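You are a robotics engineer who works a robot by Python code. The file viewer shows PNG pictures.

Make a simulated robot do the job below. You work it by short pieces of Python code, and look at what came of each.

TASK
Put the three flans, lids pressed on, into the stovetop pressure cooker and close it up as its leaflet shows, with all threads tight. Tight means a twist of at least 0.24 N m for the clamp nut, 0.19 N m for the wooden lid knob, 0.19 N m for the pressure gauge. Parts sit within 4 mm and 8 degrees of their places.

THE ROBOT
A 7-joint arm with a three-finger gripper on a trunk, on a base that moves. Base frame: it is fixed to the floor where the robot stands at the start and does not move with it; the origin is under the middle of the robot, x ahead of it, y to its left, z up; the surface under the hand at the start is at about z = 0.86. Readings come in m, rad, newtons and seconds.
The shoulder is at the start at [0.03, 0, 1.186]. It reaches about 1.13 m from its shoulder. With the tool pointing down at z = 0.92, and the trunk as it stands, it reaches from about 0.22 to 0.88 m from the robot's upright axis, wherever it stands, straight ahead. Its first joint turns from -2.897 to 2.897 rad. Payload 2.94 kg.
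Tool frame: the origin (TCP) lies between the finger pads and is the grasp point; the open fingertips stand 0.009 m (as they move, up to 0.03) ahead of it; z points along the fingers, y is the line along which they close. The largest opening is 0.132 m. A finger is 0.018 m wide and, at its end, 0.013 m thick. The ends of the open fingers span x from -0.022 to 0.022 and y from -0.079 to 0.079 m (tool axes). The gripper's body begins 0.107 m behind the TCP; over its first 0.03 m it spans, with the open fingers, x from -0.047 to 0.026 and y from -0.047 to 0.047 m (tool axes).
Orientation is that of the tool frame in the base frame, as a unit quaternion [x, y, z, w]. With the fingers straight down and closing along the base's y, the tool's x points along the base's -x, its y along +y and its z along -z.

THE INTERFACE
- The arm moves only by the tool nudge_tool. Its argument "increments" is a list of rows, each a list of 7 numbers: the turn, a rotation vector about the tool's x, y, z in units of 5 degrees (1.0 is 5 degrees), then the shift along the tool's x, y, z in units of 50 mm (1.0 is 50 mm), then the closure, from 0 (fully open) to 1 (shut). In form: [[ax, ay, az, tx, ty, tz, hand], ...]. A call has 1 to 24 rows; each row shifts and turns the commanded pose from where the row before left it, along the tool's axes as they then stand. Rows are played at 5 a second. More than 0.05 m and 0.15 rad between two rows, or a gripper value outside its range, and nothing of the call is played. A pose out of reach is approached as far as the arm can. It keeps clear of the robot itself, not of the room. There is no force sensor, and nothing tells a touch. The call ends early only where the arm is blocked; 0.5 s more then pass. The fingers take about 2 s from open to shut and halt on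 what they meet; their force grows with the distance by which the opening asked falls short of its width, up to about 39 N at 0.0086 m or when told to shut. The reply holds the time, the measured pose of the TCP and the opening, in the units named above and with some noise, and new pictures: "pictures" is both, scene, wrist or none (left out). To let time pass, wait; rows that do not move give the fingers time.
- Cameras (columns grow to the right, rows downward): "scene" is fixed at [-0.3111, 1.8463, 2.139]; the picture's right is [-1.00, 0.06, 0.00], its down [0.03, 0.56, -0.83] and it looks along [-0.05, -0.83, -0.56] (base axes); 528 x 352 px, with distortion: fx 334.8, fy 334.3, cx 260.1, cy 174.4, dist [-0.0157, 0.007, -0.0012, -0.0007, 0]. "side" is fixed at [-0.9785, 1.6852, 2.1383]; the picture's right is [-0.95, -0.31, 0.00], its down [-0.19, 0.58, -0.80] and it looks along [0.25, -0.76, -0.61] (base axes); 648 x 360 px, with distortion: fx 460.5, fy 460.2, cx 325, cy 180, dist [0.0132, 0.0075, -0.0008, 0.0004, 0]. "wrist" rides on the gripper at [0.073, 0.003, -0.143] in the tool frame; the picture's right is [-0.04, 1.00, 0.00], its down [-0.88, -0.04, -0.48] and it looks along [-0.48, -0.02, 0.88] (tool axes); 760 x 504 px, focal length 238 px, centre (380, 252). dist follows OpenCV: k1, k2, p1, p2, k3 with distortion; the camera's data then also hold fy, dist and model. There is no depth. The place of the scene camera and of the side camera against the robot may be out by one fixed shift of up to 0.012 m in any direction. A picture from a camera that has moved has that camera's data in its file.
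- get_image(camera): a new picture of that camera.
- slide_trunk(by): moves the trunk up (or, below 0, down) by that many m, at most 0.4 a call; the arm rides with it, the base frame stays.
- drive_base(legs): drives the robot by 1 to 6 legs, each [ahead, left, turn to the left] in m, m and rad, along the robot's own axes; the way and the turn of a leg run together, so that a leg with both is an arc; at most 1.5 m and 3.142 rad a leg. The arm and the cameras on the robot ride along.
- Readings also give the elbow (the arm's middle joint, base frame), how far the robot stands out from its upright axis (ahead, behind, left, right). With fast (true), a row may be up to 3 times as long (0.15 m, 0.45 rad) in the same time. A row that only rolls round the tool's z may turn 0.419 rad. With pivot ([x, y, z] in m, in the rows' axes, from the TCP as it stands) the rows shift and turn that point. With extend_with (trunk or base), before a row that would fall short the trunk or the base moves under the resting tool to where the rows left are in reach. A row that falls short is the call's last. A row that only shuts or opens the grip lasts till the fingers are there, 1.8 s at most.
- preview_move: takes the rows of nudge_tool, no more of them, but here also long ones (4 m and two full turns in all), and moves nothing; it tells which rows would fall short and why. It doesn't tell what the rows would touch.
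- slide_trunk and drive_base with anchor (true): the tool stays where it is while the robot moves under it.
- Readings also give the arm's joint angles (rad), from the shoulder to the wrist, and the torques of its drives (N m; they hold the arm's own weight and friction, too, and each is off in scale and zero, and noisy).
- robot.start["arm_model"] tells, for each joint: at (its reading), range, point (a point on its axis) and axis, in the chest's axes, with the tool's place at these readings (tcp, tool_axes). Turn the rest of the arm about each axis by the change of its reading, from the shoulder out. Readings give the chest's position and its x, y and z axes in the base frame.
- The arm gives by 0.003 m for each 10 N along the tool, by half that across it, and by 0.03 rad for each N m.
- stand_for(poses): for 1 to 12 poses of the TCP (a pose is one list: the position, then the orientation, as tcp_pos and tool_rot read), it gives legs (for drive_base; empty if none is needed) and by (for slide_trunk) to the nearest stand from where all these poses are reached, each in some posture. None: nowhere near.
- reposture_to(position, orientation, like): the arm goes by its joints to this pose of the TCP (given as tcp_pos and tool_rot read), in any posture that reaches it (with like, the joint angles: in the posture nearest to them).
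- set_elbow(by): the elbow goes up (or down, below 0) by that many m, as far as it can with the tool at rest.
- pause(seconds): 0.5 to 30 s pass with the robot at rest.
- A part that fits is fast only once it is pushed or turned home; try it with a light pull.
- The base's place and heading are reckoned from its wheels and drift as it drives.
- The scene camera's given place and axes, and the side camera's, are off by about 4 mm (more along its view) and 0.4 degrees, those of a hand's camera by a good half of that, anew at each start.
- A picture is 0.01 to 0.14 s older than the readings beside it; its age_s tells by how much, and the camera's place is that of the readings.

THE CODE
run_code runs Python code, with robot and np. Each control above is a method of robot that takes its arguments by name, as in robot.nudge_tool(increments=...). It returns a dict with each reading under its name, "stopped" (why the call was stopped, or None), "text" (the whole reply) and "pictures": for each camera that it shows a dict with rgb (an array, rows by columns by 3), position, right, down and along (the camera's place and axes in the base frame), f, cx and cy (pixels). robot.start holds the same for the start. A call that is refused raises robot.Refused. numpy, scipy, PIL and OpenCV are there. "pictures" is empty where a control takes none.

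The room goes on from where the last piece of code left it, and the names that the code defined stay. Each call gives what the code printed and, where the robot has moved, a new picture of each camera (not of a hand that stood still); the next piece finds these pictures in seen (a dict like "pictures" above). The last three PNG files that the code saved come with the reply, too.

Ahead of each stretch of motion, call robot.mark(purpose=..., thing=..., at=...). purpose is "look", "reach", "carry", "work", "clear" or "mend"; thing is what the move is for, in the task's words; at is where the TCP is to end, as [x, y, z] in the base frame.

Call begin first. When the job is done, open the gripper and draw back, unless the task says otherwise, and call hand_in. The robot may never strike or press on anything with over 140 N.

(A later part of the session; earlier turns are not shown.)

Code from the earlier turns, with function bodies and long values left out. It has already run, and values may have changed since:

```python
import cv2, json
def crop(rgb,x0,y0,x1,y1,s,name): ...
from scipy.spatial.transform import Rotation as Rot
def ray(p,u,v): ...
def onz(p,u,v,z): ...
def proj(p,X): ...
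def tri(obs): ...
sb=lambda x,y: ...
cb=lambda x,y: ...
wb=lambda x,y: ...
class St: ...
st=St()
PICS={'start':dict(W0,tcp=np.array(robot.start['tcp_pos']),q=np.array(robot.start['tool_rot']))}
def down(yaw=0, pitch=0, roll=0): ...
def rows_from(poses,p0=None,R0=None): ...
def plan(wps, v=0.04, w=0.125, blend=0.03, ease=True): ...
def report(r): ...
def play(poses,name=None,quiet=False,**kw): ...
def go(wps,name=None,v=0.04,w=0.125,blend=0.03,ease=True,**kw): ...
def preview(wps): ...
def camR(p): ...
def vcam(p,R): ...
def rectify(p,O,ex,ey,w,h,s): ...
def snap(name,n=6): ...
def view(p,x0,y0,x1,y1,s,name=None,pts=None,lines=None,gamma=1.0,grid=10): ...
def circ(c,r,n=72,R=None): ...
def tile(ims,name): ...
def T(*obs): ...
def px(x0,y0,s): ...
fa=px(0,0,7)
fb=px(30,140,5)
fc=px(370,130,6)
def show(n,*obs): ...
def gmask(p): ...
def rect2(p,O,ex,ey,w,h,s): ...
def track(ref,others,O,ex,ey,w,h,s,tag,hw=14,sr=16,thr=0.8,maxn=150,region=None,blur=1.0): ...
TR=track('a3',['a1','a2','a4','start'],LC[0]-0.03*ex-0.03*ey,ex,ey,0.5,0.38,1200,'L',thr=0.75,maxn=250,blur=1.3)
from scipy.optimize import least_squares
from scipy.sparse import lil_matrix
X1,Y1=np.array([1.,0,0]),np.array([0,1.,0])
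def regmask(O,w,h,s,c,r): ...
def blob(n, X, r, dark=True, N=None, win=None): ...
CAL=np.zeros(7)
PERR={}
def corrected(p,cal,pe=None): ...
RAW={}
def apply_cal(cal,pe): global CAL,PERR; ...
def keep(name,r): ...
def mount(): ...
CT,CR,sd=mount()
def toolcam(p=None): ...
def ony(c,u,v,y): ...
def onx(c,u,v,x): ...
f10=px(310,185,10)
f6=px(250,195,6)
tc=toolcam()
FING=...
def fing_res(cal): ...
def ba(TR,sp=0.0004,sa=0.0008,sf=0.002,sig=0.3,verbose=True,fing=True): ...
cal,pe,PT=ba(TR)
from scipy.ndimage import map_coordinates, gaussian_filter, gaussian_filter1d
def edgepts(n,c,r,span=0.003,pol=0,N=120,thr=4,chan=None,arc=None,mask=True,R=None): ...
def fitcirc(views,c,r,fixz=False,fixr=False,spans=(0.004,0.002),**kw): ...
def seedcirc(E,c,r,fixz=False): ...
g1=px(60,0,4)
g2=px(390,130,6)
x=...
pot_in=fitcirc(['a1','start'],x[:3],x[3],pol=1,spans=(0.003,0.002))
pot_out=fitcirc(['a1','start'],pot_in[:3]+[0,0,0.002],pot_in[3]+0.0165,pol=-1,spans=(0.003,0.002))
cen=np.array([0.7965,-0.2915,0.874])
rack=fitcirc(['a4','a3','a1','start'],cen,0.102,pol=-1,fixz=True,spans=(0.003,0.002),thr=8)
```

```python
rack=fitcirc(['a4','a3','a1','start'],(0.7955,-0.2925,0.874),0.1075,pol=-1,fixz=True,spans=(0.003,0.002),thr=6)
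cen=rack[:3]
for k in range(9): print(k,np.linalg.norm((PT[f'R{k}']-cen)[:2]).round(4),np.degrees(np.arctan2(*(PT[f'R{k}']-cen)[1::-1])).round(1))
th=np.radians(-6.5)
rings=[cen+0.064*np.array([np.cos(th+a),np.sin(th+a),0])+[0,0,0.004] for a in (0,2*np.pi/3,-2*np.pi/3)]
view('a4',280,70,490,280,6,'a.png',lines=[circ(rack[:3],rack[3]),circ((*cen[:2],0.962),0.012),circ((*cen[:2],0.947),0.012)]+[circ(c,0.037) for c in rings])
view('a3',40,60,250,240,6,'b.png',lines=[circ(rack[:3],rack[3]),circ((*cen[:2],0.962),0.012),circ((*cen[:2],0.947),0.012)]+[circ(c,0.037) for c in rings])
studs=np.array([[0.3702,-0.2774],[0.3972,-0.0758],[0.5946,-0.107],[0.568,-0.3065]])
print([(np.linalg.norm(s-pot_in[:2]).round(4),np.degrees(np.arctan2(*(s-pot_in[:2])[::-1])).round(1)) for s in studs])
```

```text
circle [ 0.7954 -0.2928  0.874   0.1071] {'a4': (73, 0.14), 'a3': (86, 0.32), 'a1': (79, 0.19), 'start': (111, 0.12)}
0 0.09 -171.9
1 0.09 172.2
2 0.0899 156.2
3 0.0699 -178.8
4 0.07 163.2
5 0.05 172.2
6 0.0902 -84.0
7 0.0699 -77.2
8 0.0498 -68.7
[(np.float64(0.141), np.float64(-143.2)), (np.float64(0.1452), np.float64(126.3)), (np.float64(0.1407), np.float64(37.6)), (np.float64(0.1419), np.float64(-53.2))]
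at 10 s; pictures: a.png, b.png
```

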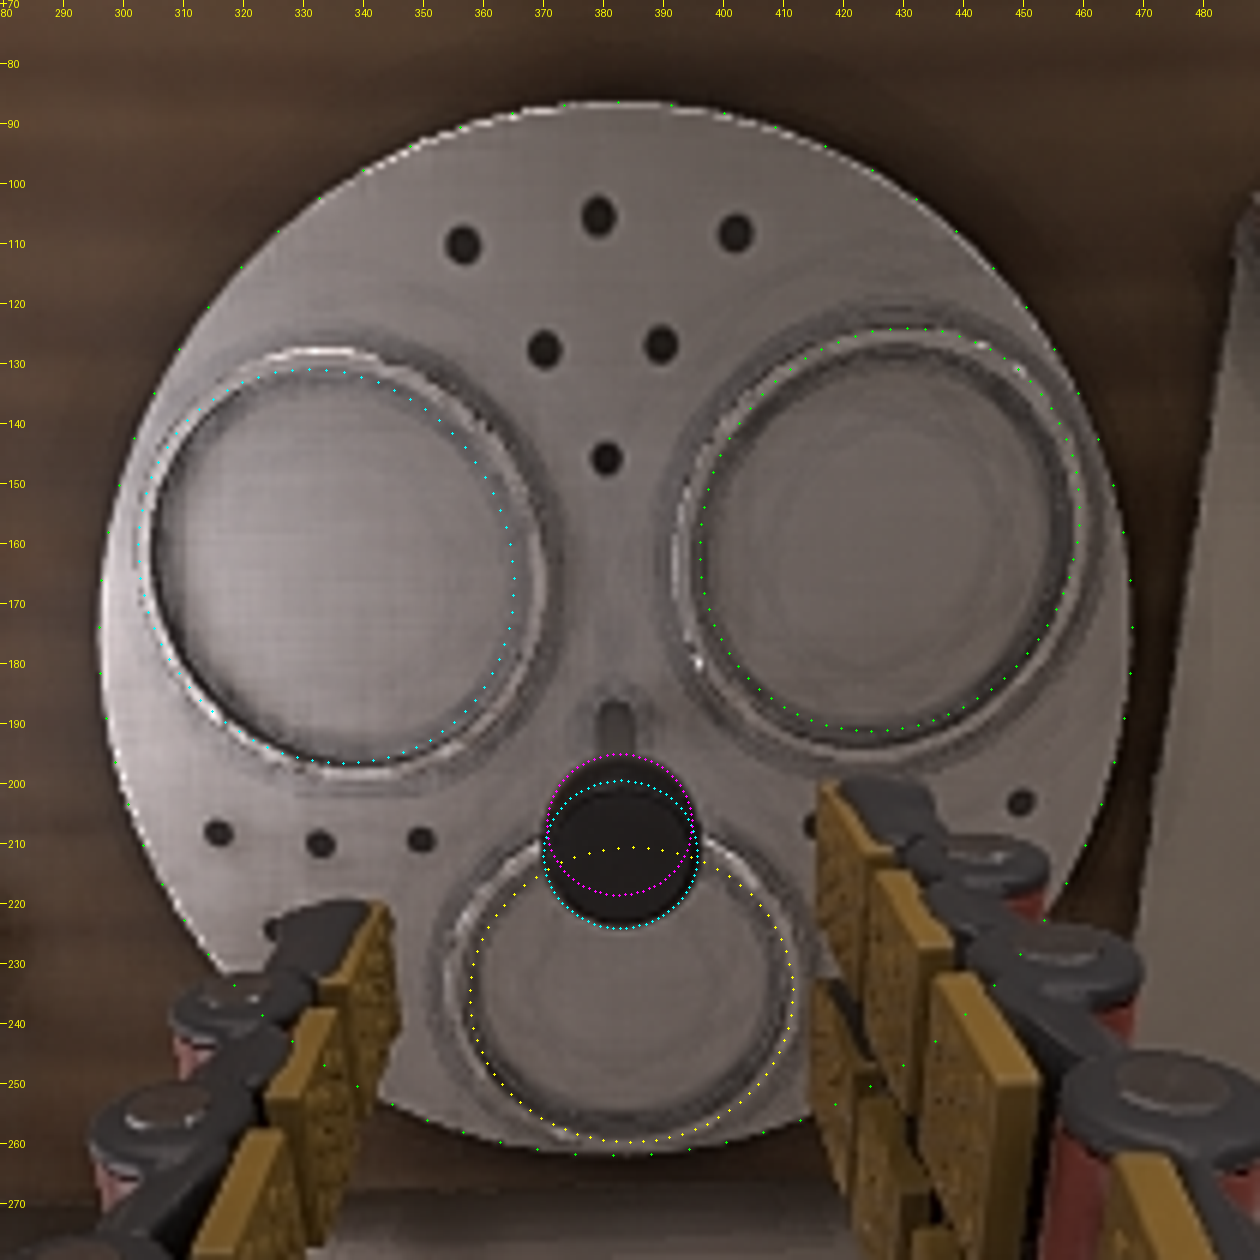

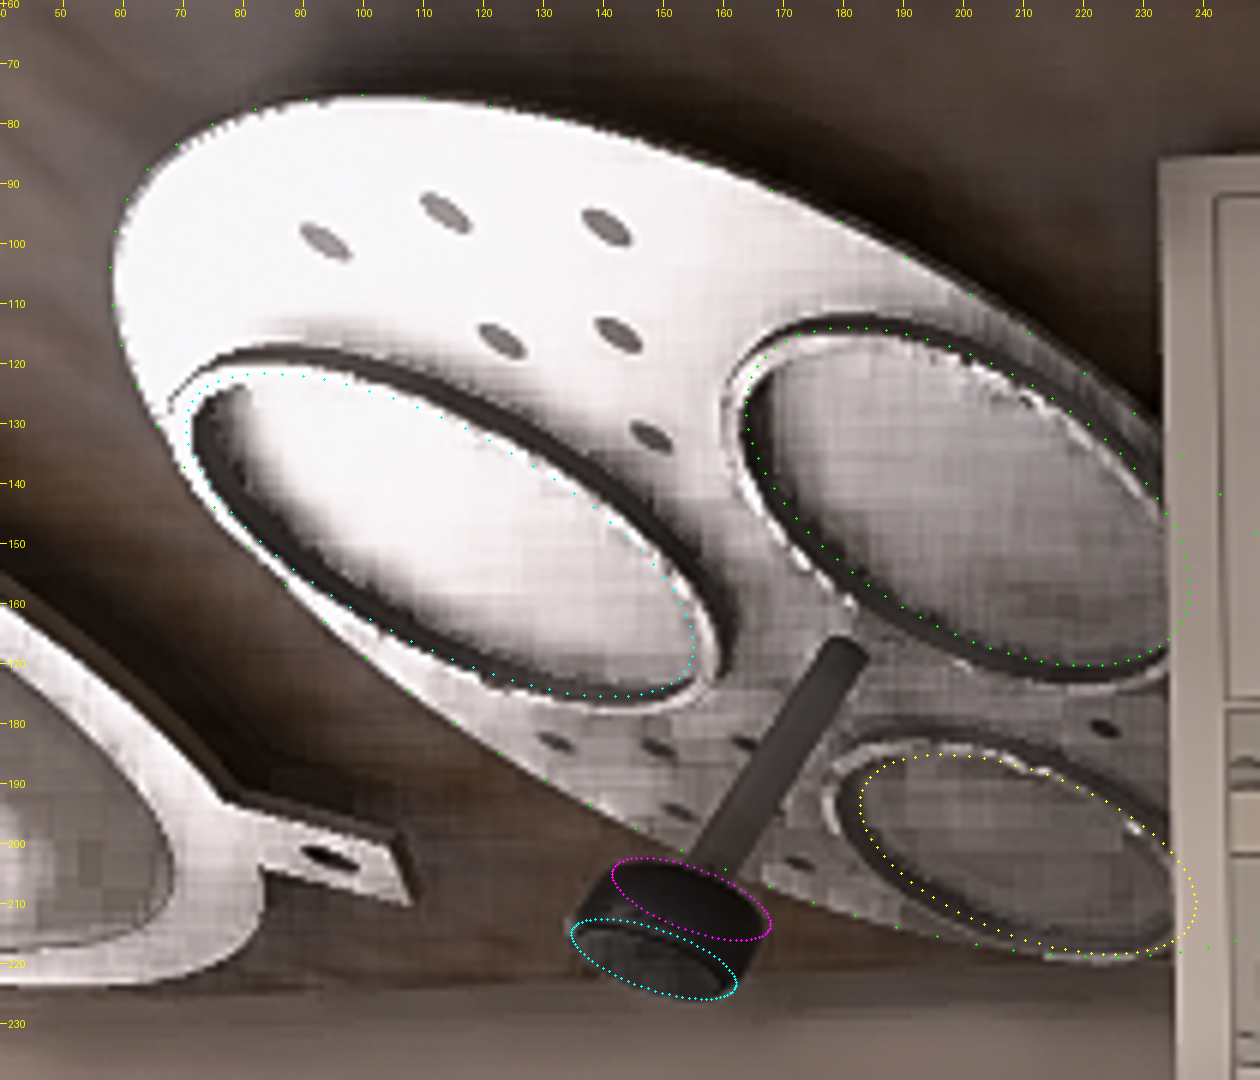

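```python
def tcp_cam(n):
    p=RAW[n]; R=camR(p)@CR.T; return p['position']-R@CT, Rot.from_matrix(R)
print([((tcp_cam(n)[0]-RAW[n]['cmd_p'])*1e3).round(1).tolist() for n in RAW])
st.p=st.p+np.array([-0.0002,0.0013,0.0023])
def grip(g,name=None,quiet=False):
    return play([(st.p.copy(),st.R,g)],name,quiet)
def G(w): return 1-w/0.1324
robot.mark(purpose='reach',thing='rack',at=[0.7954,-0.2928,0.9705])
go([((0.7954,-0.2928,0.9705),down(-8),G(0.04))],v=0.03)
grip(1.0,'b1')
view('b1',280,60,490,300,5,'a.png')
```

```text
[[0.7, -0.2, 0.3], [-0.3, 1.0, 2.4], [-0.3, 1.2, 1.9], [-1.4, 1.4, 1.1], [-0.1, 1.4, 3.1]]
t 12.7 tcp [0.7967, -0.2908, 0.9695] err mm [ 1.3  2.  -1. ] ang [0.24 0.21 0.2 ] open 0.04 stop None
   q [0.367, 1.042, 0.089, 0.815, 0.005, 1.194, -0.23] tau [0.0, -33.21, -29.82, -17.05, 0.26, -0.23, -0.25]
t 13.9 tcp [0.7957, -0.291, 0.9693] err mm [ 0.3  1.8 -1.2] ang [-0.22  0.13 -0.14] open 0.0253 stop None
   q [0.365, 1.038, 0.091, 0.819, -0.003, 1.19, -0.222] tau [-0.45, -32.93, -29.61, -17.25, 0.4, -0.2, -0.19]
at 14 s; pictures: scene, wrist, side, a.png
```

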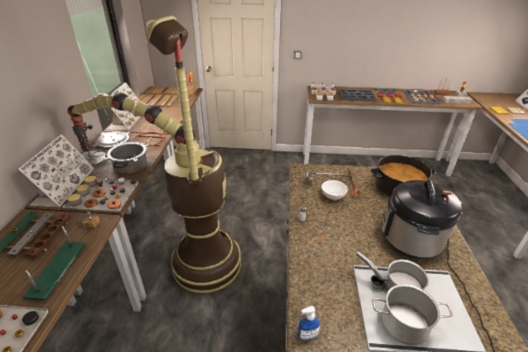

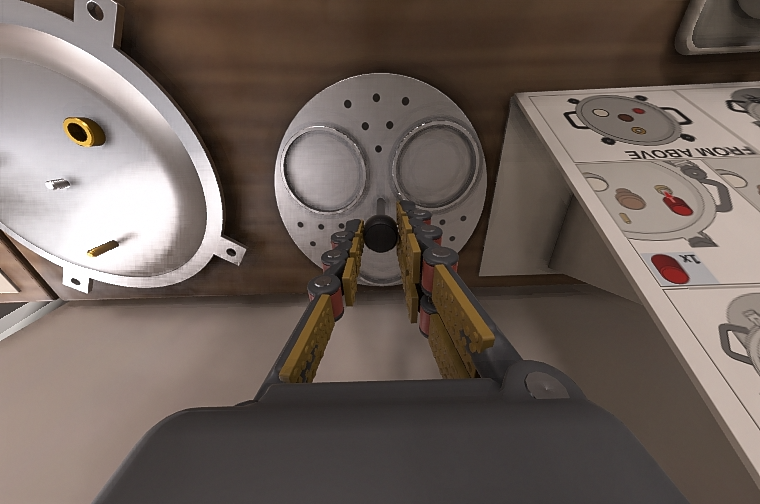

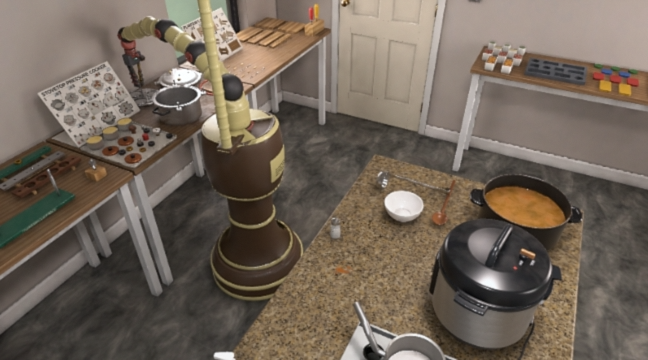

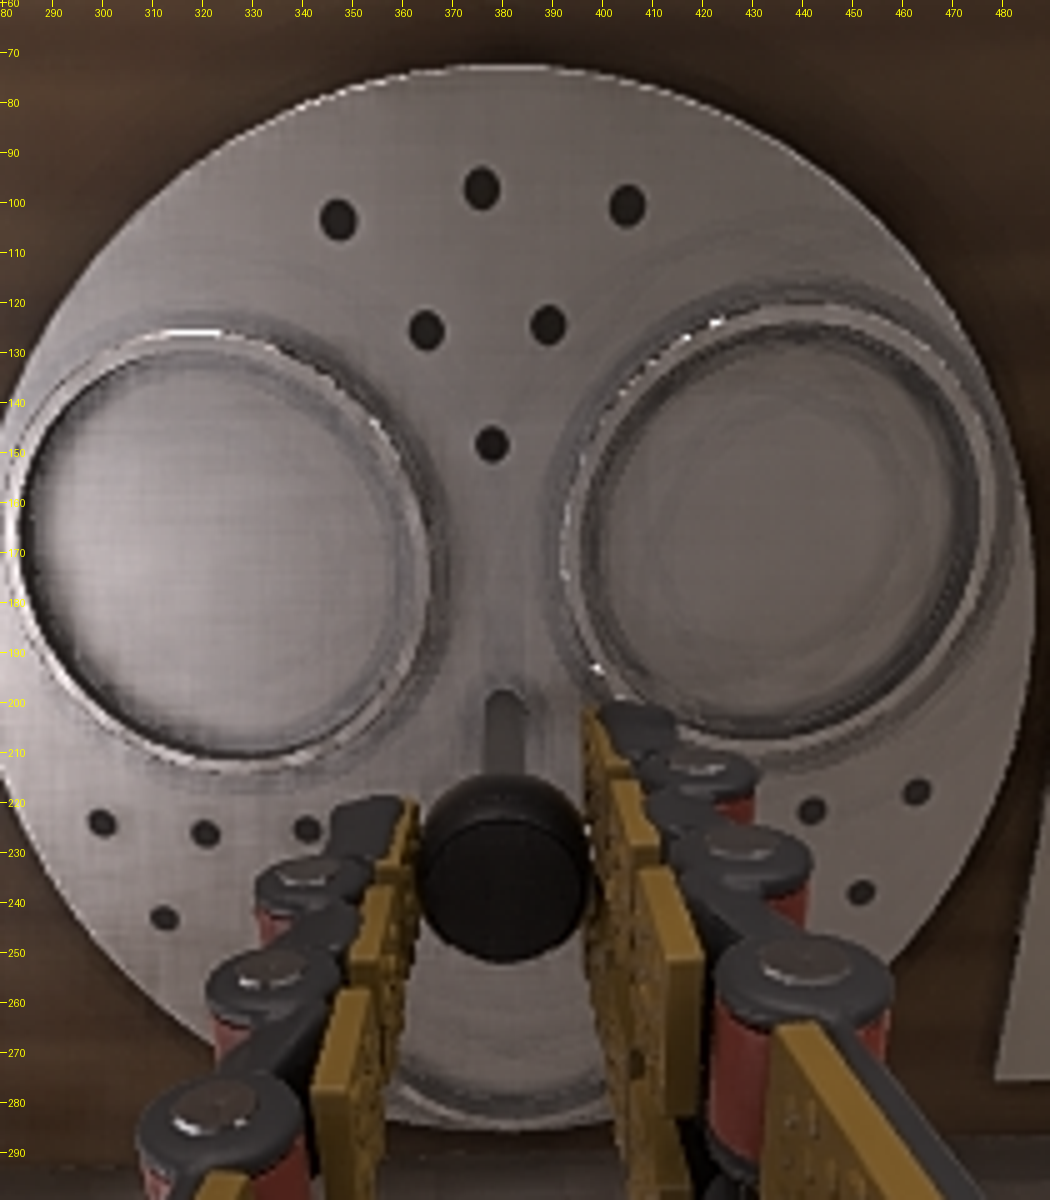

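```python
RH=np.array([[r*np.cos(np.radians(a+b)),r*np.sin(np.radians(a+b)),0] for b in (180,60,-60) for r,a in [(0.05,0),(0.07,9),(0.07,-9),(0.09,0),(0.09,16),(0.09,-16)]])
def gmask(p):
    m=np.full((504,760),255,np.uint8); o=p['opening']
    cv2.fillPoly(m,[np.array([[80,504],[150,400],[260,372],[500,355],[600,390],[700,504]])],0)
    I=lambda a,b,c:np.array([np.interp(o,[0.0,0.0253,0.0533,0.1324],[a[k]+(a[k]-b[k])*0.9,a[k],b[k],c[k]]) for k in range(2)])
    L=[I((365,218),(346,218),(287,230)),I((344,219),(323,220),(260,234)),I((329,233),(306,232),(229,250)),I((305,280),(273,278),(146,320)),I((254,400),(240,402),(190,410)),I((320,385),(305,385),(262,410)),I((362,290),(336,290),(262,310)),I((367,240),(349,242),(290,256))]
    Rr=[I((394,198),(414,198),(480,204)),I((416,198),(436,198),(505,206)),I((444,222),(470,220),(580,238)),I((461,252),(495,250),(643,276)),I((540,370),(545,370),(595,400)),I((435,385),(458,385),(510,370)),I((402,320),(426,320),(490,310)),I((394,245),(412,245),(469,265))]
    for Pg in (L,Rr): cv2.fillPoly(m,[np.array(Pg).round().astype(np.int32)],0)
    return m
def pnp(n,M,obs,c0,R0,flat=False):
    p=PICS[n]
    def pose(x): return c0+x[:3],Rot.from_rotvec(x[3:])*R0
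    def res(x):
        c,R=pose(x); r=(proj(p,c+R.apply(M))-obs).ravel()
        return np.r_[r,x[2:5]*1e5] if flat else r
    s=least_squares(res,np.zeros(6),loss='soft_l1',f_scale=0.3,x_scale=[.001]*3+[.01]*3); c,R=pose(s.x)
    print(n,'pnp',len(M),c,R.as_euler('xyz',degrees=True).round(2),'res',np.abs(s.fun).max().round(2)); return c,R
def rackpose(n,c0,yaw=-8,flat=False):
    c=np.array(c0,float); R=Rot.from_euler('z',yaw,degrees=True)
    for it in range(2):
        B=[(m,blob(n,c+R.apply(m),0.003,win=0.0075)) for m in RH]; B=[(m,b[1:]) for m,b in B if b]
        c,R=pnp(n,np.array([b[0] for b in B]),np.array([b[1] for b in B]),c,R,flat)
    return c,R
rackpose('b1',cen)
print(tcp_cam('b1')[0])
POT=np.array([0.483,-0.1928])
robot.mark(purpose='carry',thing='rack',at=[0.483,-0.1928,0.975])
go([((0.79,-0.295,1.15),),((0.50,-0.198,1.15),),((0.483,-0.1928,1.11),)],'b2',blend=0.05)
c,R=rackpose('b2',(0.483,-0.1928,0.874+1.11-0.9705))
print(tcp_cam('b2')[0])
```

```text
b1 pnp 8 [ 0.7953 -0.2938  0.8724] [-0.22 -0.28 -7.78] res 0.08
b1 pnp 9 [ 0.7953 -0.2938  0.8724] [-0.24 -0.32 -7.79] res 0.09
[ 0.7955 -0.2934  0.9699]
t 18.0 tcp [0.4822, -0.1913, 1.1096] err mm [-0.8  1.5 -0.4] ang [-0.11  0.01 -0.02] open 0.0253 stop None
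   q [0.405, 0.045, 0.344, 1.841, -0.002, 0.908, -0.265] tau [-0.15, -16.86, -23.71, -17.71, 0.31, -0.33, -0.18]
b2 pnp 8 [ 0.481  -0.1926  1.0111] [-0.11 -0.51 -7.65] res 0.08
b2 pnp 9 [ 0.481  -0.1926  1.0111] [-0.12 -0.55 -7.66] res 0.09
[ 0.4809 -0.1923  1.1086]
at 18 s; pictures: scene, wrist, side
```

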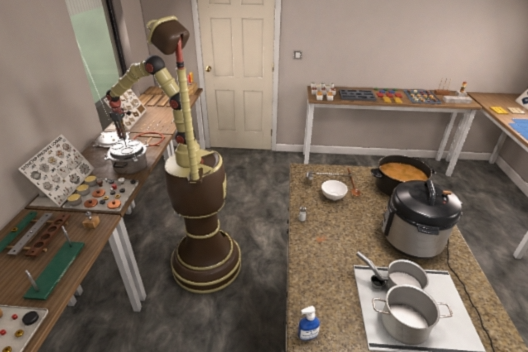

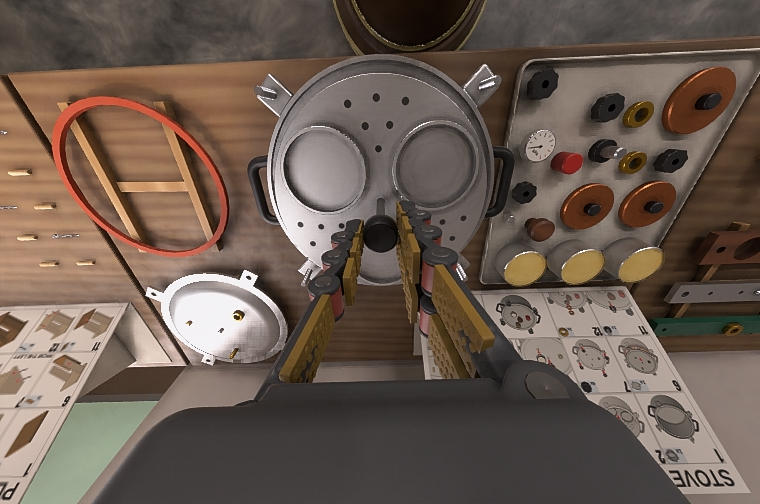

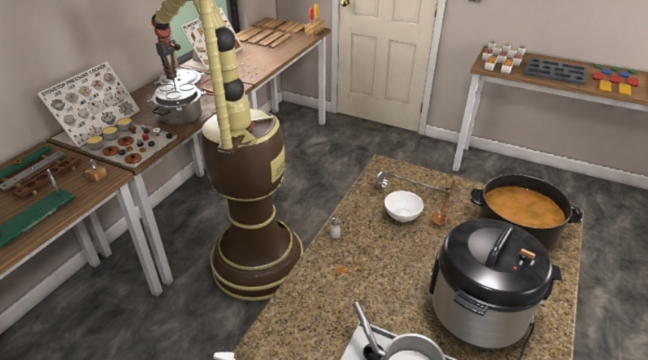

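```python
x=fitcirc(['b2'],pot_out[:3],pot_out[3],pol=-1,fixz=True,spans=(0.003,0.002))
x=fitcirc(['b2'],pot_out[:3],0.127,pol=-1,fixr=True,spans=(0.003,0.002))
x=fitcirc(['b2','a1','start'],pot_out[:3],0.127,pol=-1,spans=(0.003,0.002))
view('b2',230,40,530,300,5,'a.png',lines=[circ(pot_out[:3],pot_out[3]),circ(pot_in[:3],pot_in[3]),circ(c,0.107,R=R)])
view('b2',470,40,760,300,5,'b.png')
```

```text
circle [ 0.4829 -0.1929  0.982   0.1264] {'b2': (93, 0.15)}
circle [ 0.4832 -0.193   0.9808  0.127 ] {'b2': (93, 0.14)}
circle [ 0.4832 -0.193   0.9817  0.1268] {'b2': (93, 0.21), 'a1': (70, 0.27), 'start': (89, 0.11)}
at 18 s; pictures: a.png, b.png
```

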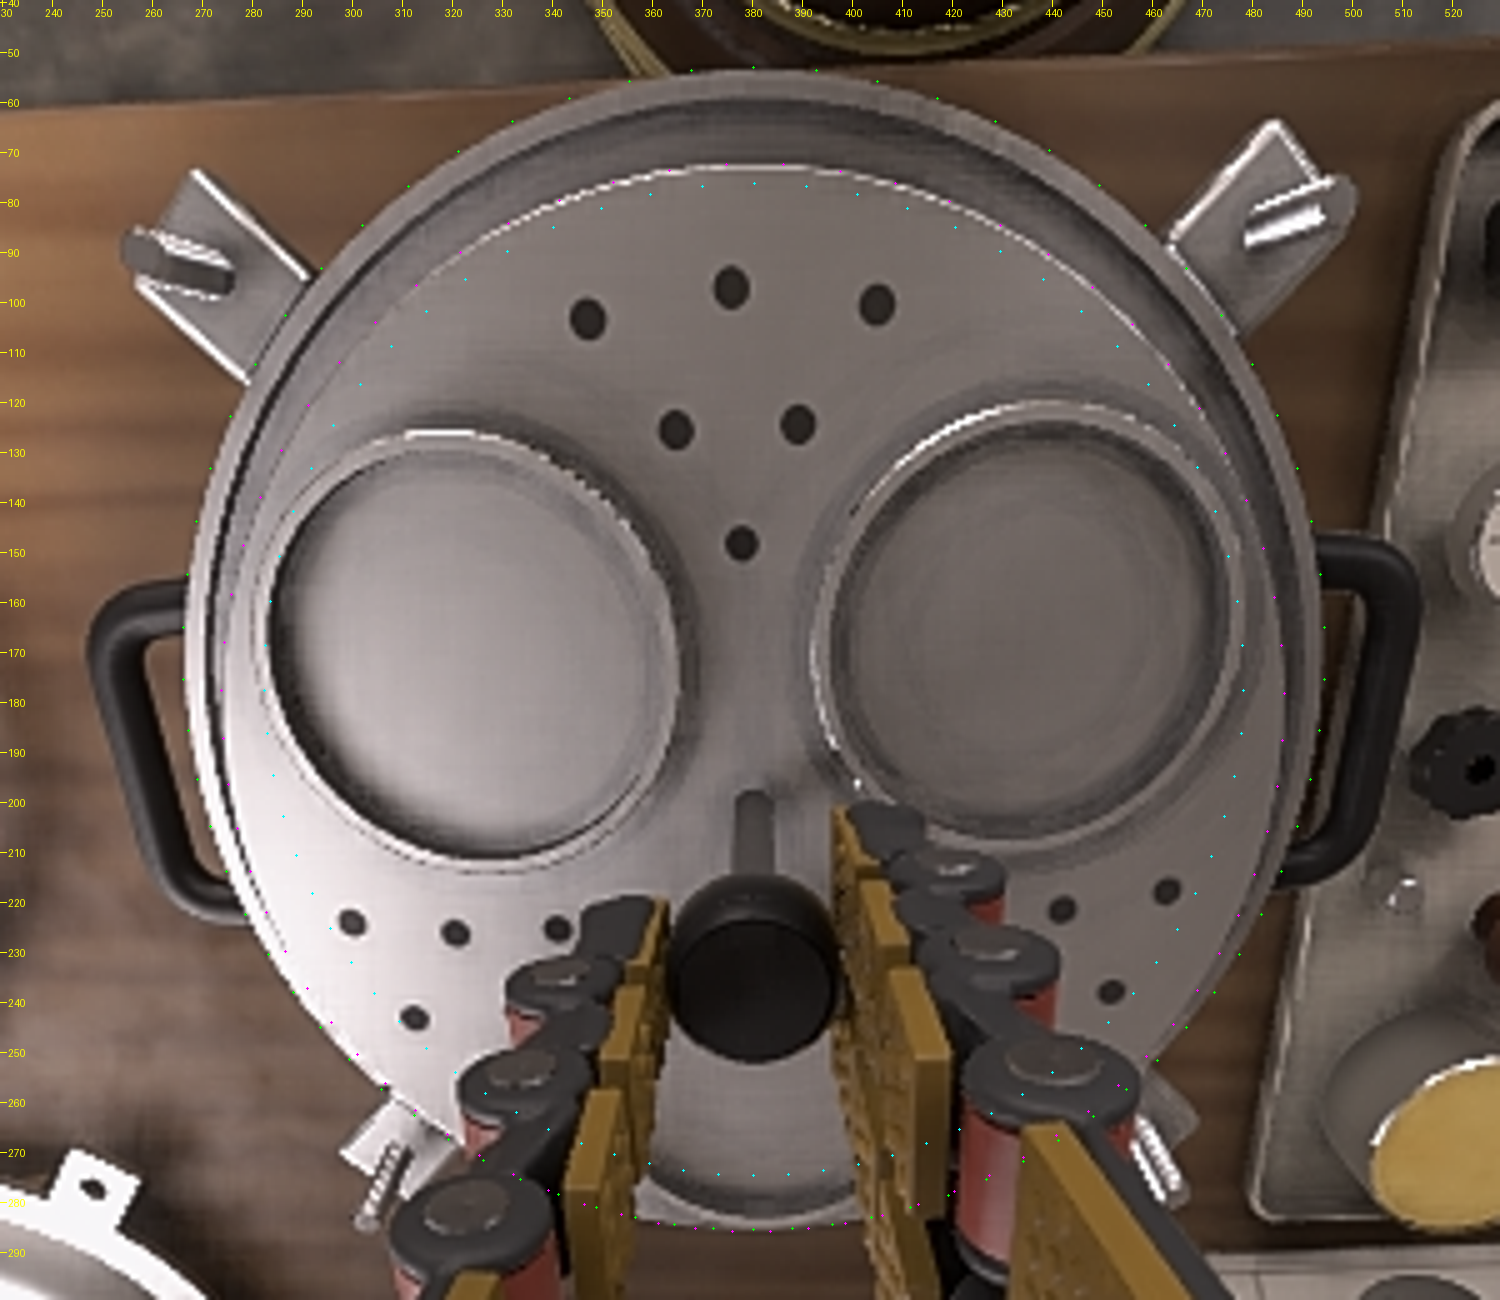

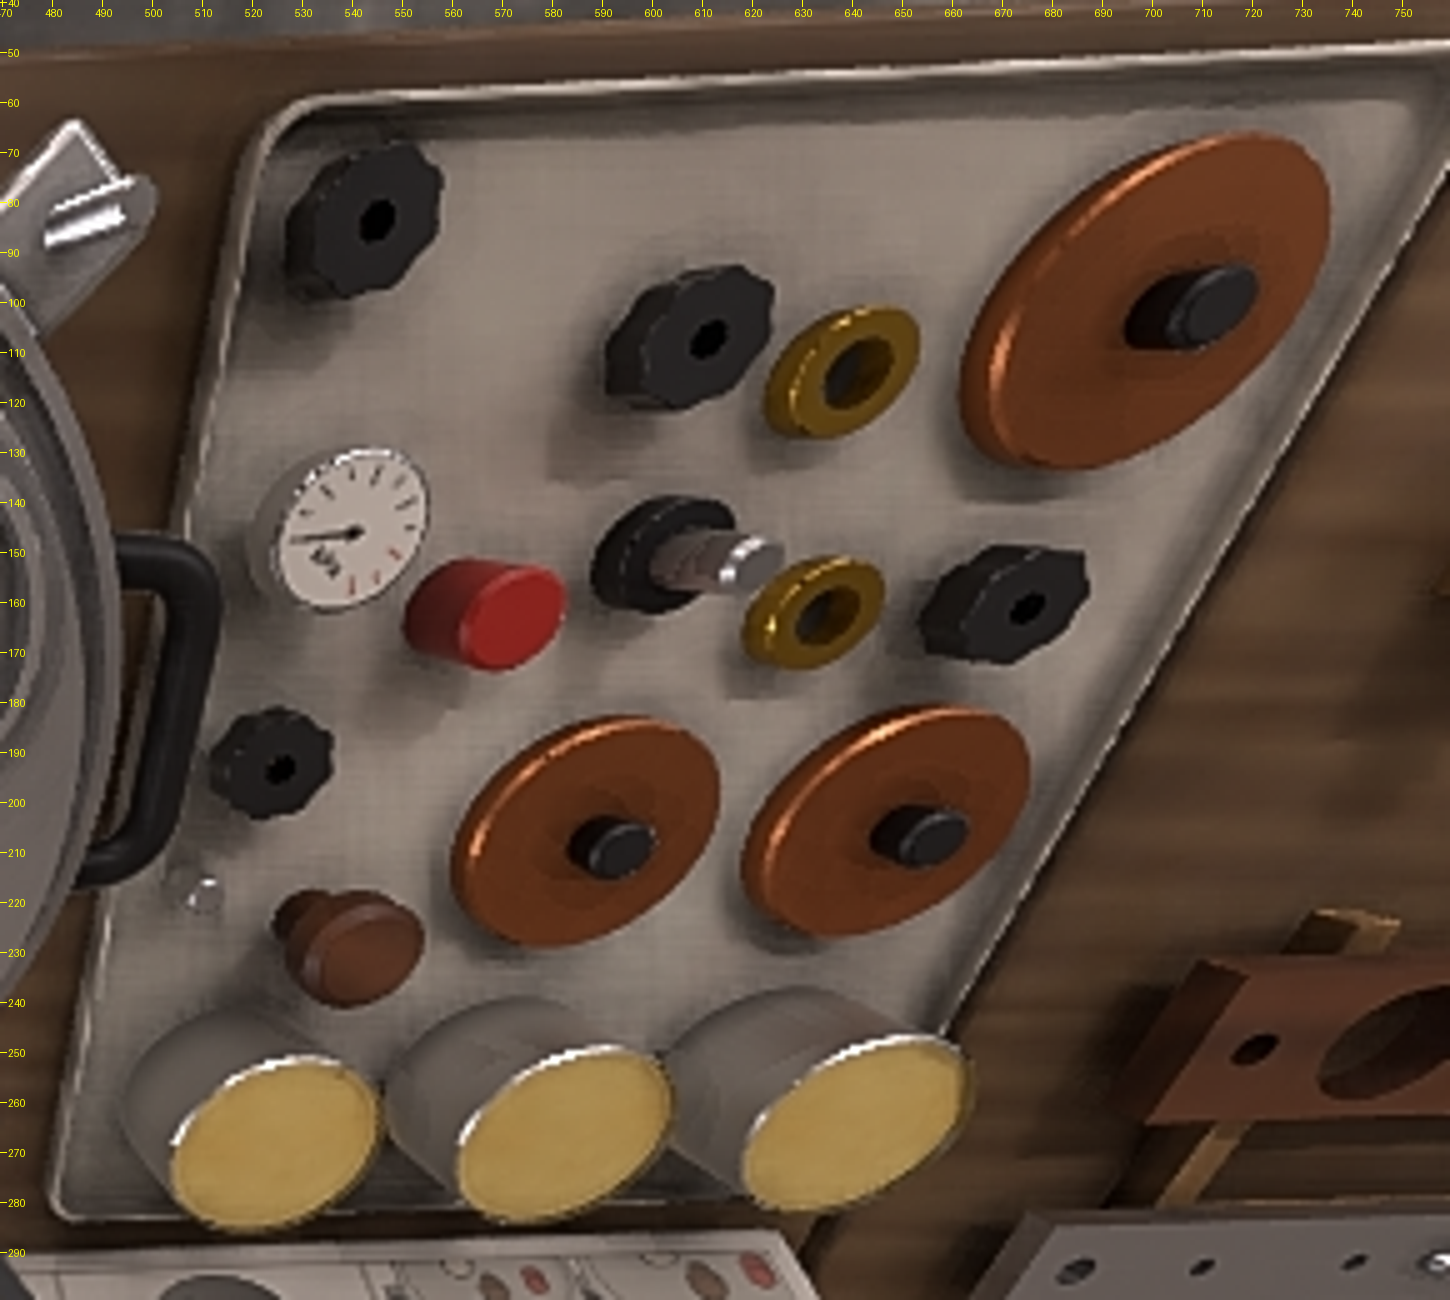

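```python
x=seedcirc({'a1':[g1(545,280),g1(640,435),g1(760,530),g1(920,568),g1(1040,538)],'start':[g2(760,370),g2(735,480),g2(400,695),g2(280,660),g2(540,665),g2(730,240)]},(0.483,-0.193,0.865),0.109)
for n,uv in [('a1',g1(920,562)),('a1',g1(920,574)),('start',g2(400,690)),('start',g2(400,701)),('start',g2(756,370)),('start',g2(768,370))]:
    print(n,[ (z,round(float(np.linalg.norm(onz(PICS[n],*uv,z)[:2]-POT)),4)) for z in (0.86,0.864,0.868)])
# table height from wood grain / rests
TT=track('b1',['a4'],np.array([0.58,-0.46,0.86]),X1,Y1,0.3,0.3,1500,'T',thr=0.8,maxn=60)
print(len(TT))
show('tray corner',('b2',*px(470,40,5)(60,1210)),('a1',398,196))
```

```text
seed [ 0.4832 -0.1955  0.8691  0.1094] 0.0029
a1 [(0.86, 0.1099), (0.864, 0.1086), (0.868, 0.1073)]
a1 [(0.86, 0.1148), (0.864, 0.1134), (0.868, 0.1121)]
start [(0.86, 0.1115), (0.864, 0.1096), (0.868, 0.1076)]
start [(0.86, 0.1167), (0.864, 0.1147), (0.868, 0.1127)]
start [(0.86, 0.1102), (0.864, 0.1082), (0.868, 0.1062)]
start [(0.86, 0.1146), (0.864, 0.1125), (0.868, 0.1105)]
35
tray corner [ 0.7068 -0.0356  0.879 ] [[0.2, -0.5], [-0.2, 0.5]]
at 18 s; pictures: none, as the robot has not moved
```

```python
go([((0.4846,-0.1929,1.095),),((0.4846,-0.1929,0.99),),((0.4846,-0.1929,0.9735),)],'b3',v=0.022,blend=0.01)
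c,R=rackpose('b3',(0.483,-0.1928,0.877))
print(tcp_cam('b3')[0])
x=fitcirc(['b3'],pot_out[:3],pot_out[3],pol=-1,fixz=True,spans=(0.003,0.002))
```

```text
t 20.0 tcp [0.4843, -0.1939, 0.9767] err mm [-0.3 -1.   3.2] ang [-0.12 -0.11 -0.02] open 0.0253 stop None
   q [0.407, 0.194, 0.48, 1.847, 0.0, 0.614, -0.267] tau [-0.92, -16.19, -19.41, -10.45, 0.25, -0.04, -0.18]
b3 pnp 9 [ 0.4835 -0.1944  0.8777] [-0.2  -0.24 -7.68] res 0.1
b3 pnp 9 [ 0.4835 -0.1944  0.8777] [-0.2  -0.23 -7.68] res 0.1
[ 0.4836 -0.194   0.975 ]
circle [ 0.4816 -0.192   0.982   0.1258] {'b3': (69, 0.28)}
at 20 s; pictures: scene, wrist, side
```

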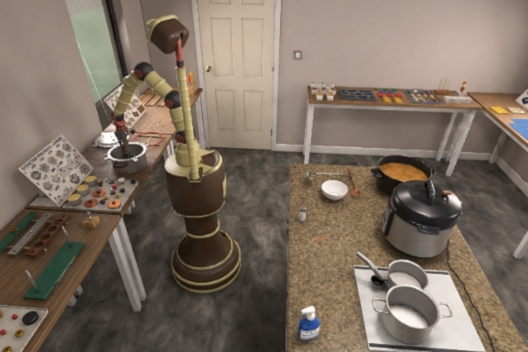

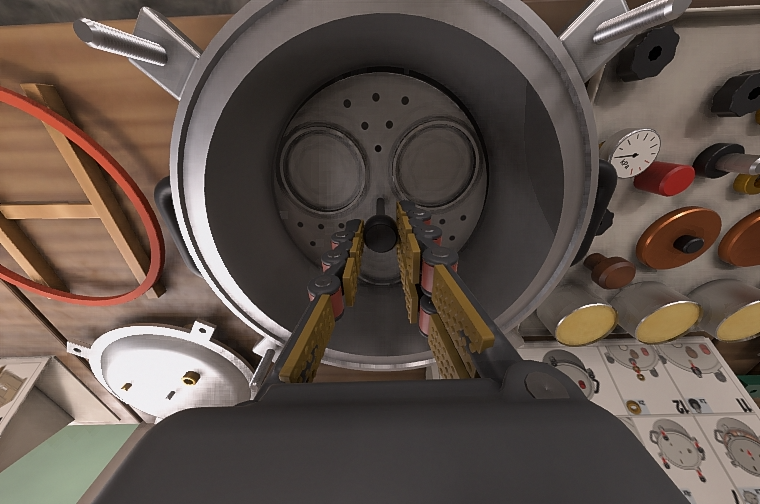

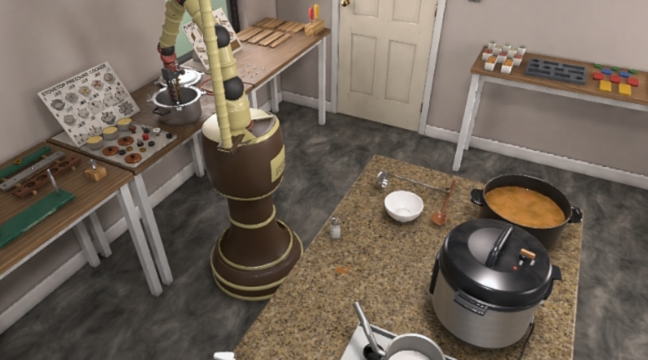

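```python
x=fitcirc(['b3'],pot_out[:3],0.1268,pol=-1,fixr=True,spans=(0.003,0.002,0.001))
y=fitcirc(['b3'],pot_in[:3],0.110,pol=1,fixr=True,spans=(0.003,0.002,0.001))
view('b3',160,0,620,380,3.5,'a.png',lines=[circ(x[:3],x[3]),circ(y[:3],y[3]),circ(c,0.107,R=R),circ((*y[:2],c[2]),0.11)],gamma=0.7,grid=20)
h=px(470,40,5); k=px(0,0,2)
FL=[]
for a,b in [((275,1143),(867,364)),((565,1133),(980,366)),((855,1123),(1090,368))]:
    X=show('flan',('b2',*h(*a)),('a1',*k(*b)))
    FL.append(fitcirc(['b2','a1','b3'],X,0.036,chan=(1,0,-1),pol=-1,spans=(0.005,0.002),thr=8))
view('b3',520,250,760,370,6,'b.png',lines=[circ(f[:3],f[3]) for f in FL]+[circ((*f[:2],0.862),0.036) for f in FL])
```

```text
circle [ 0.4824 -0.1921  0.9809  0.1268] {'b3': (70, 0.3)}
circle [ 0.4817 -0.1918  0.9787  0.11  ] {'b3': (99, 0.14)}
flan [0.6685 0.024  0.9084] [[0.0, -0.0], [-0.0, 0.0]]
circle [0.6725 0.0256 0.9063 0.0339] {'b2': (120, 0.09), 'a1': (120, 0.11), 'b3': (119, 0.3)}
flan [0.6801 0.1189 0.9099] [[0.0, -0.0], [-0.0, 0.0]]
circle [0.6845 0.1215 0.9076 0.0338] {'b2': (120, 0.14), 'a1': (120, 0.15), 'b3': (89, 0.35)}
flan [0.6909 0.2111 0.9121] [[0.0, -0.0], [-0.0, 0.0]]
circle [0.6975 0.2171 0.908  0.0336] {'b2': (113, 0.17), 'a1': (108, 0.1), 'b3': (46, 0.16)}
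at 20 s; pictures: a.png, b.png
```

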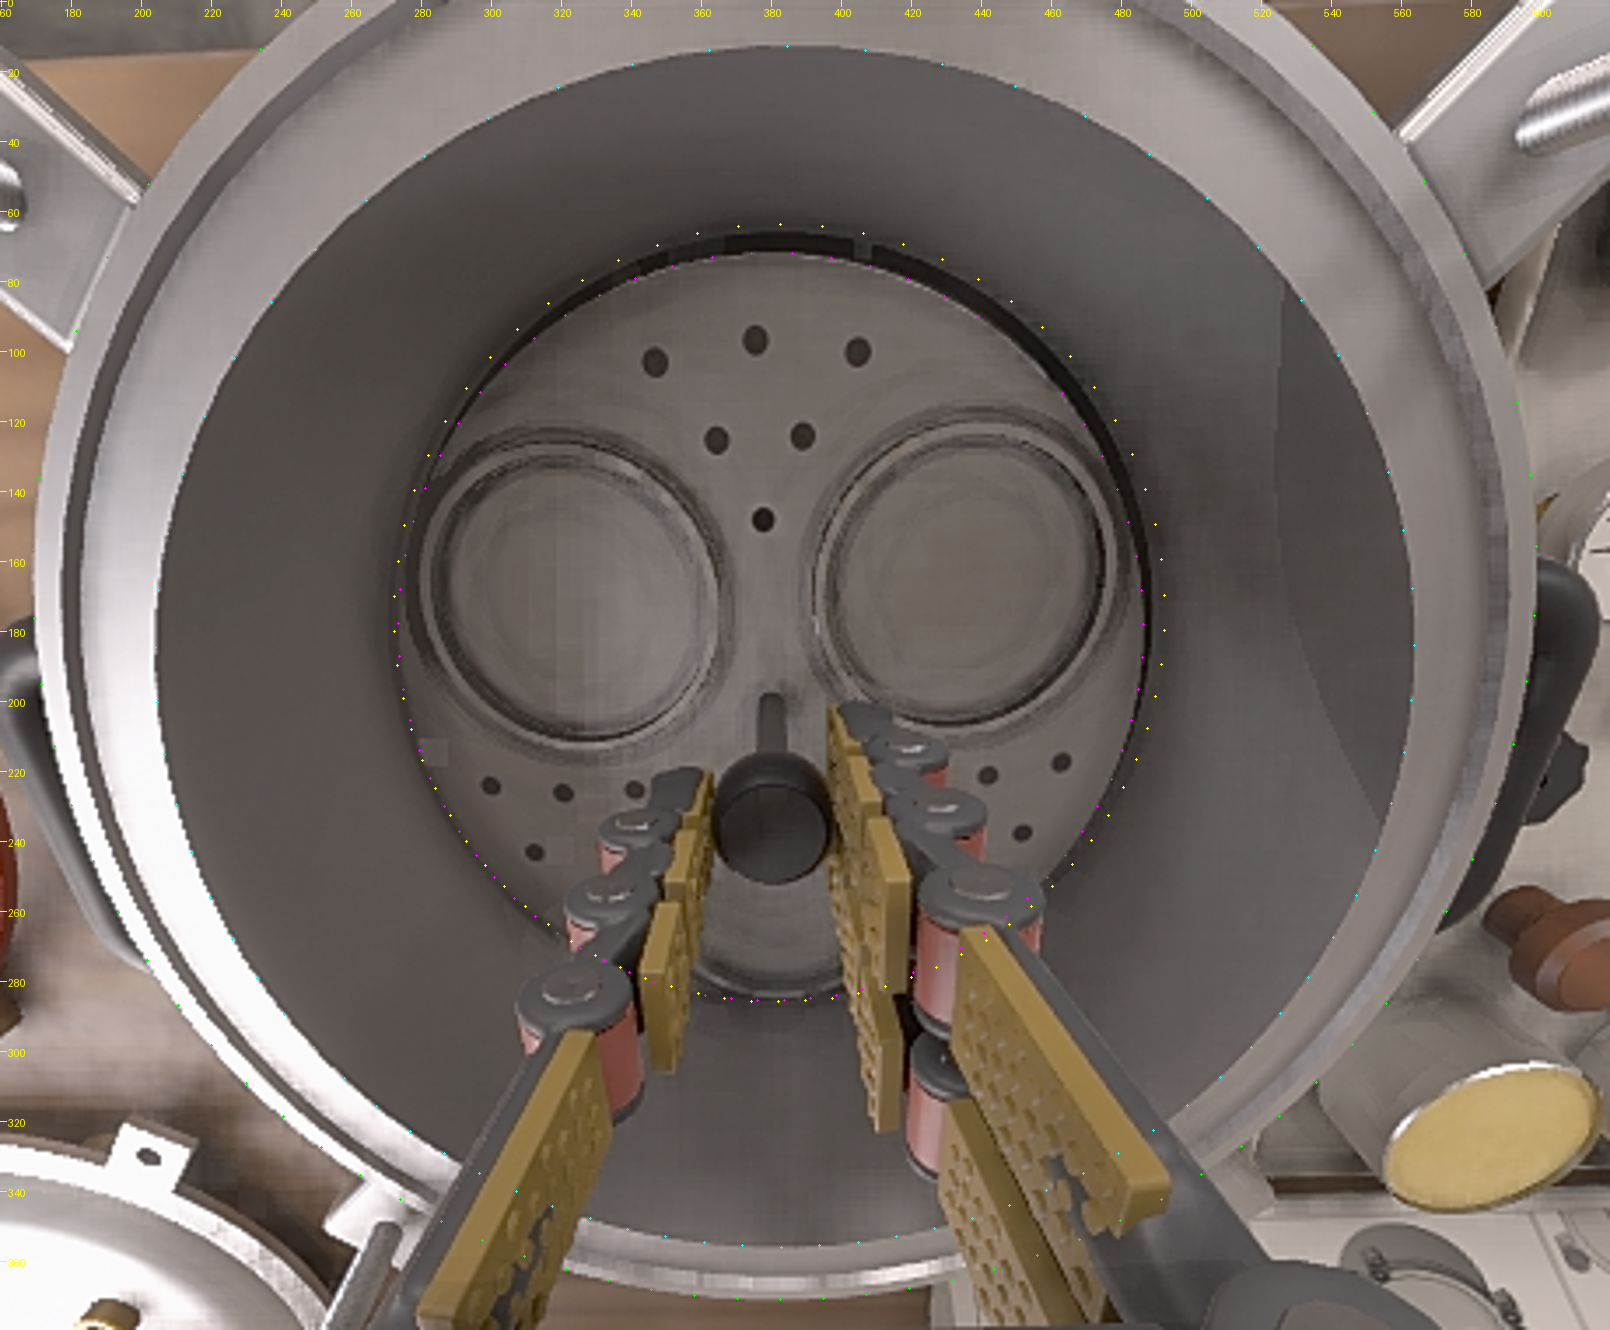

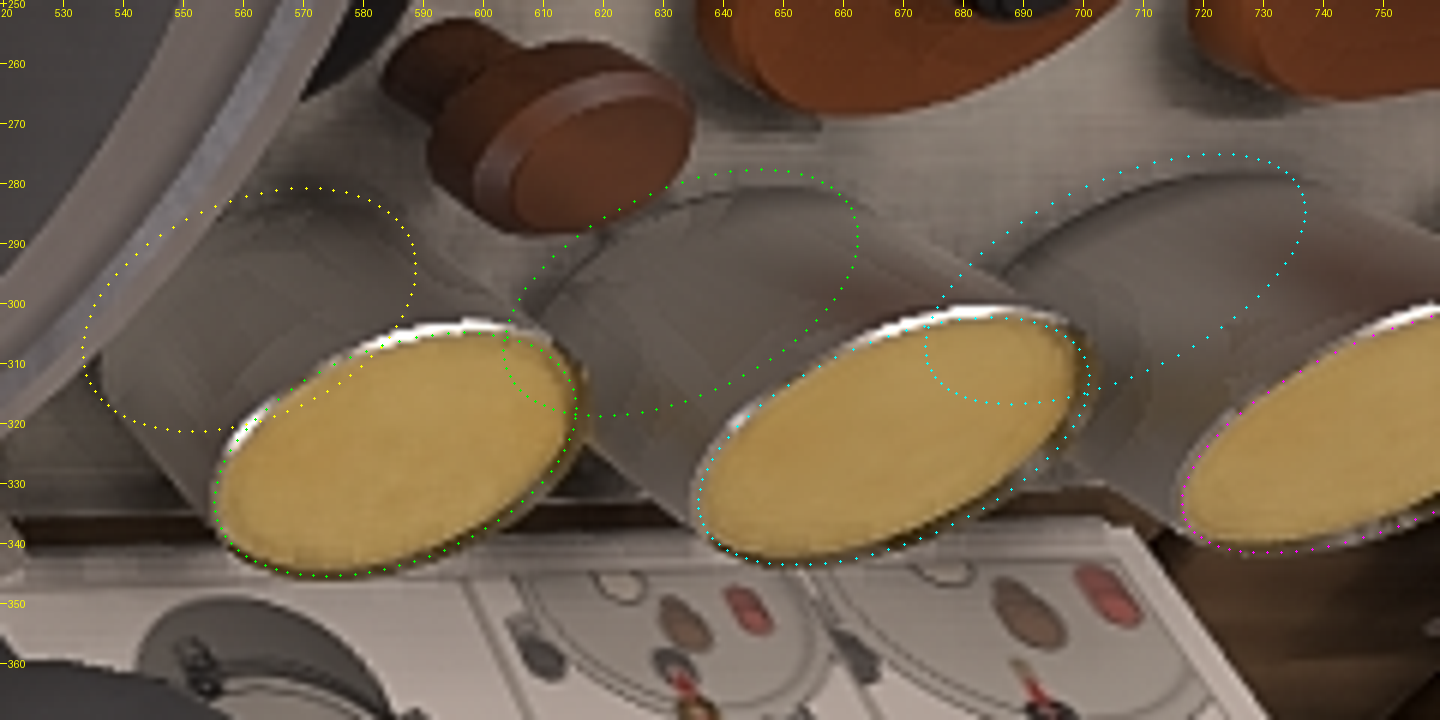

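```python
def potfit(n):
    y=fitcirc([n],pot_in[:3],0.110,pol=1,fixr=True,spans=(0.004,0.002,0.001)); return y
go([((0.4835,-0.1912,0.9755),)],'b4')
c,R=rackpose('b4',(0.483,-0.1928,0.877)); y=potfit('b4'); print('rack-pot',(c-y[:3])*1e3,tcp_cam('b4')[0])
```

```text
t 20.6 tcp [0.4827, -0.1917, 0.9767] err mm [-0.8 -0.5  1.2] ang [-0.11  0.01 -0.02] open 0.0253 stop None
   q [0.401, 0.19, 0.482, 1.852, -0.002, 0.614, -0.262] tau [-0.62, -18.7, -21.77, -11.75, 0.3, -0.32, -0.06]
b4 pnp 9 [ 0.4818 -0.1924  0.8783] [-0.15 -0.34 -7.58] res 0.12
b4 pnp 9 [ 0.4818 -0.1924  0.8783] [-0.16 -0.32 -7.58] res 0.12
circle [ 0.4805 -0.1921  0.9794  0.11  ] {'b4': (97, 0.15)}
rack-pot [   1.2616   -0.2983 -101.0984] [ 0.4818 -0.192   0.9757]
at 21 s; pictures: scene, wrist, side
```

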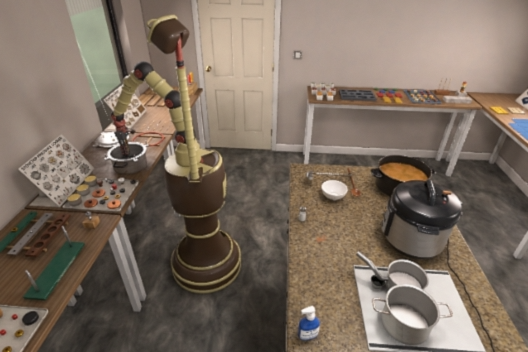

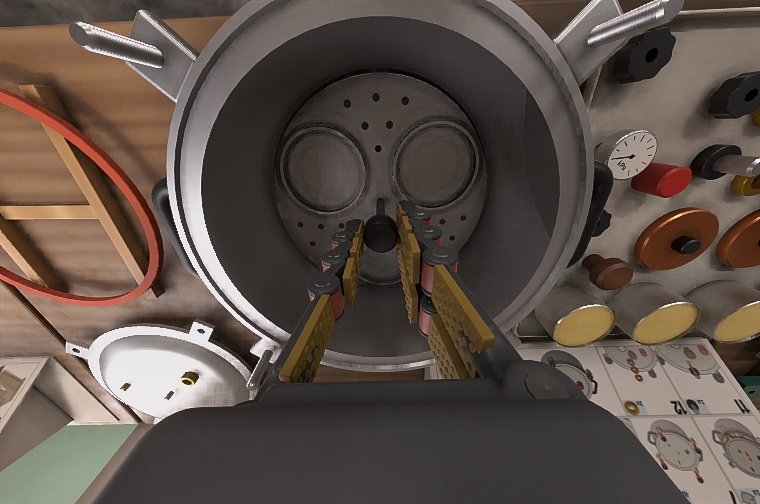

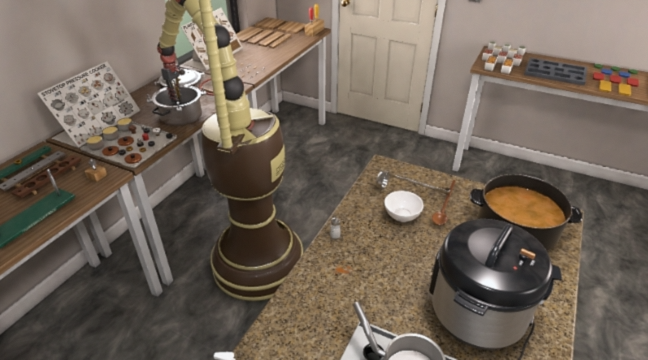

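```python
RACK_REL=(c-y[:3])
robot.mark(purpose='clear',thing='rack',at=[0.4835,-0.191,1.05])
grip(G(0.045),quiet=True)
robot.mark(purpose='reach',thing='flan',at=[0.6725,0.0256,0.91])
go([((0.486,-0.189,1.07),None,G(0.06)),((0.66,0.01,1.06),down(-62),G(0.088)),((0.6725,0.0256,0.975),down(-68),G(0.088))],'c1',blend=0.05)
f=fitcirc(['c1'],FL[0][:3],FL[0][3],chan=(1,0,-1),pol=-1,spans=(0.005,0.002),thr=8,fixz=True); print(tcp_cam('c1')[0])
view('c1',230,100,560,330,5,'a.png',lines=[circ(f[:3],f[3]),circ((*f[:2],0.908),0.036),circ((*f[:2],0.862),0.036)])
```

```text
t 25.4 tcp [0.6698, 0.0255, 0.9752] err mm [-2.7 -0.1  0.2] ang [-0.19  0.13  0.02] open 0.0876 stop None
   q [-0.038, 0.497, 0.374, 1.456, -0.002, 0.812, 1.225] tau [-0.76, -24.74, -26.53, -14.91, 0.29, -0.33, -0.15]
circle [0.6729 0.0257 0.9063 0.0348] {'c1': (120, 0.13)}
[0.6705 0.0263 0.9749]
at 25 s; pictures: scene, wrist, side, a.png
```

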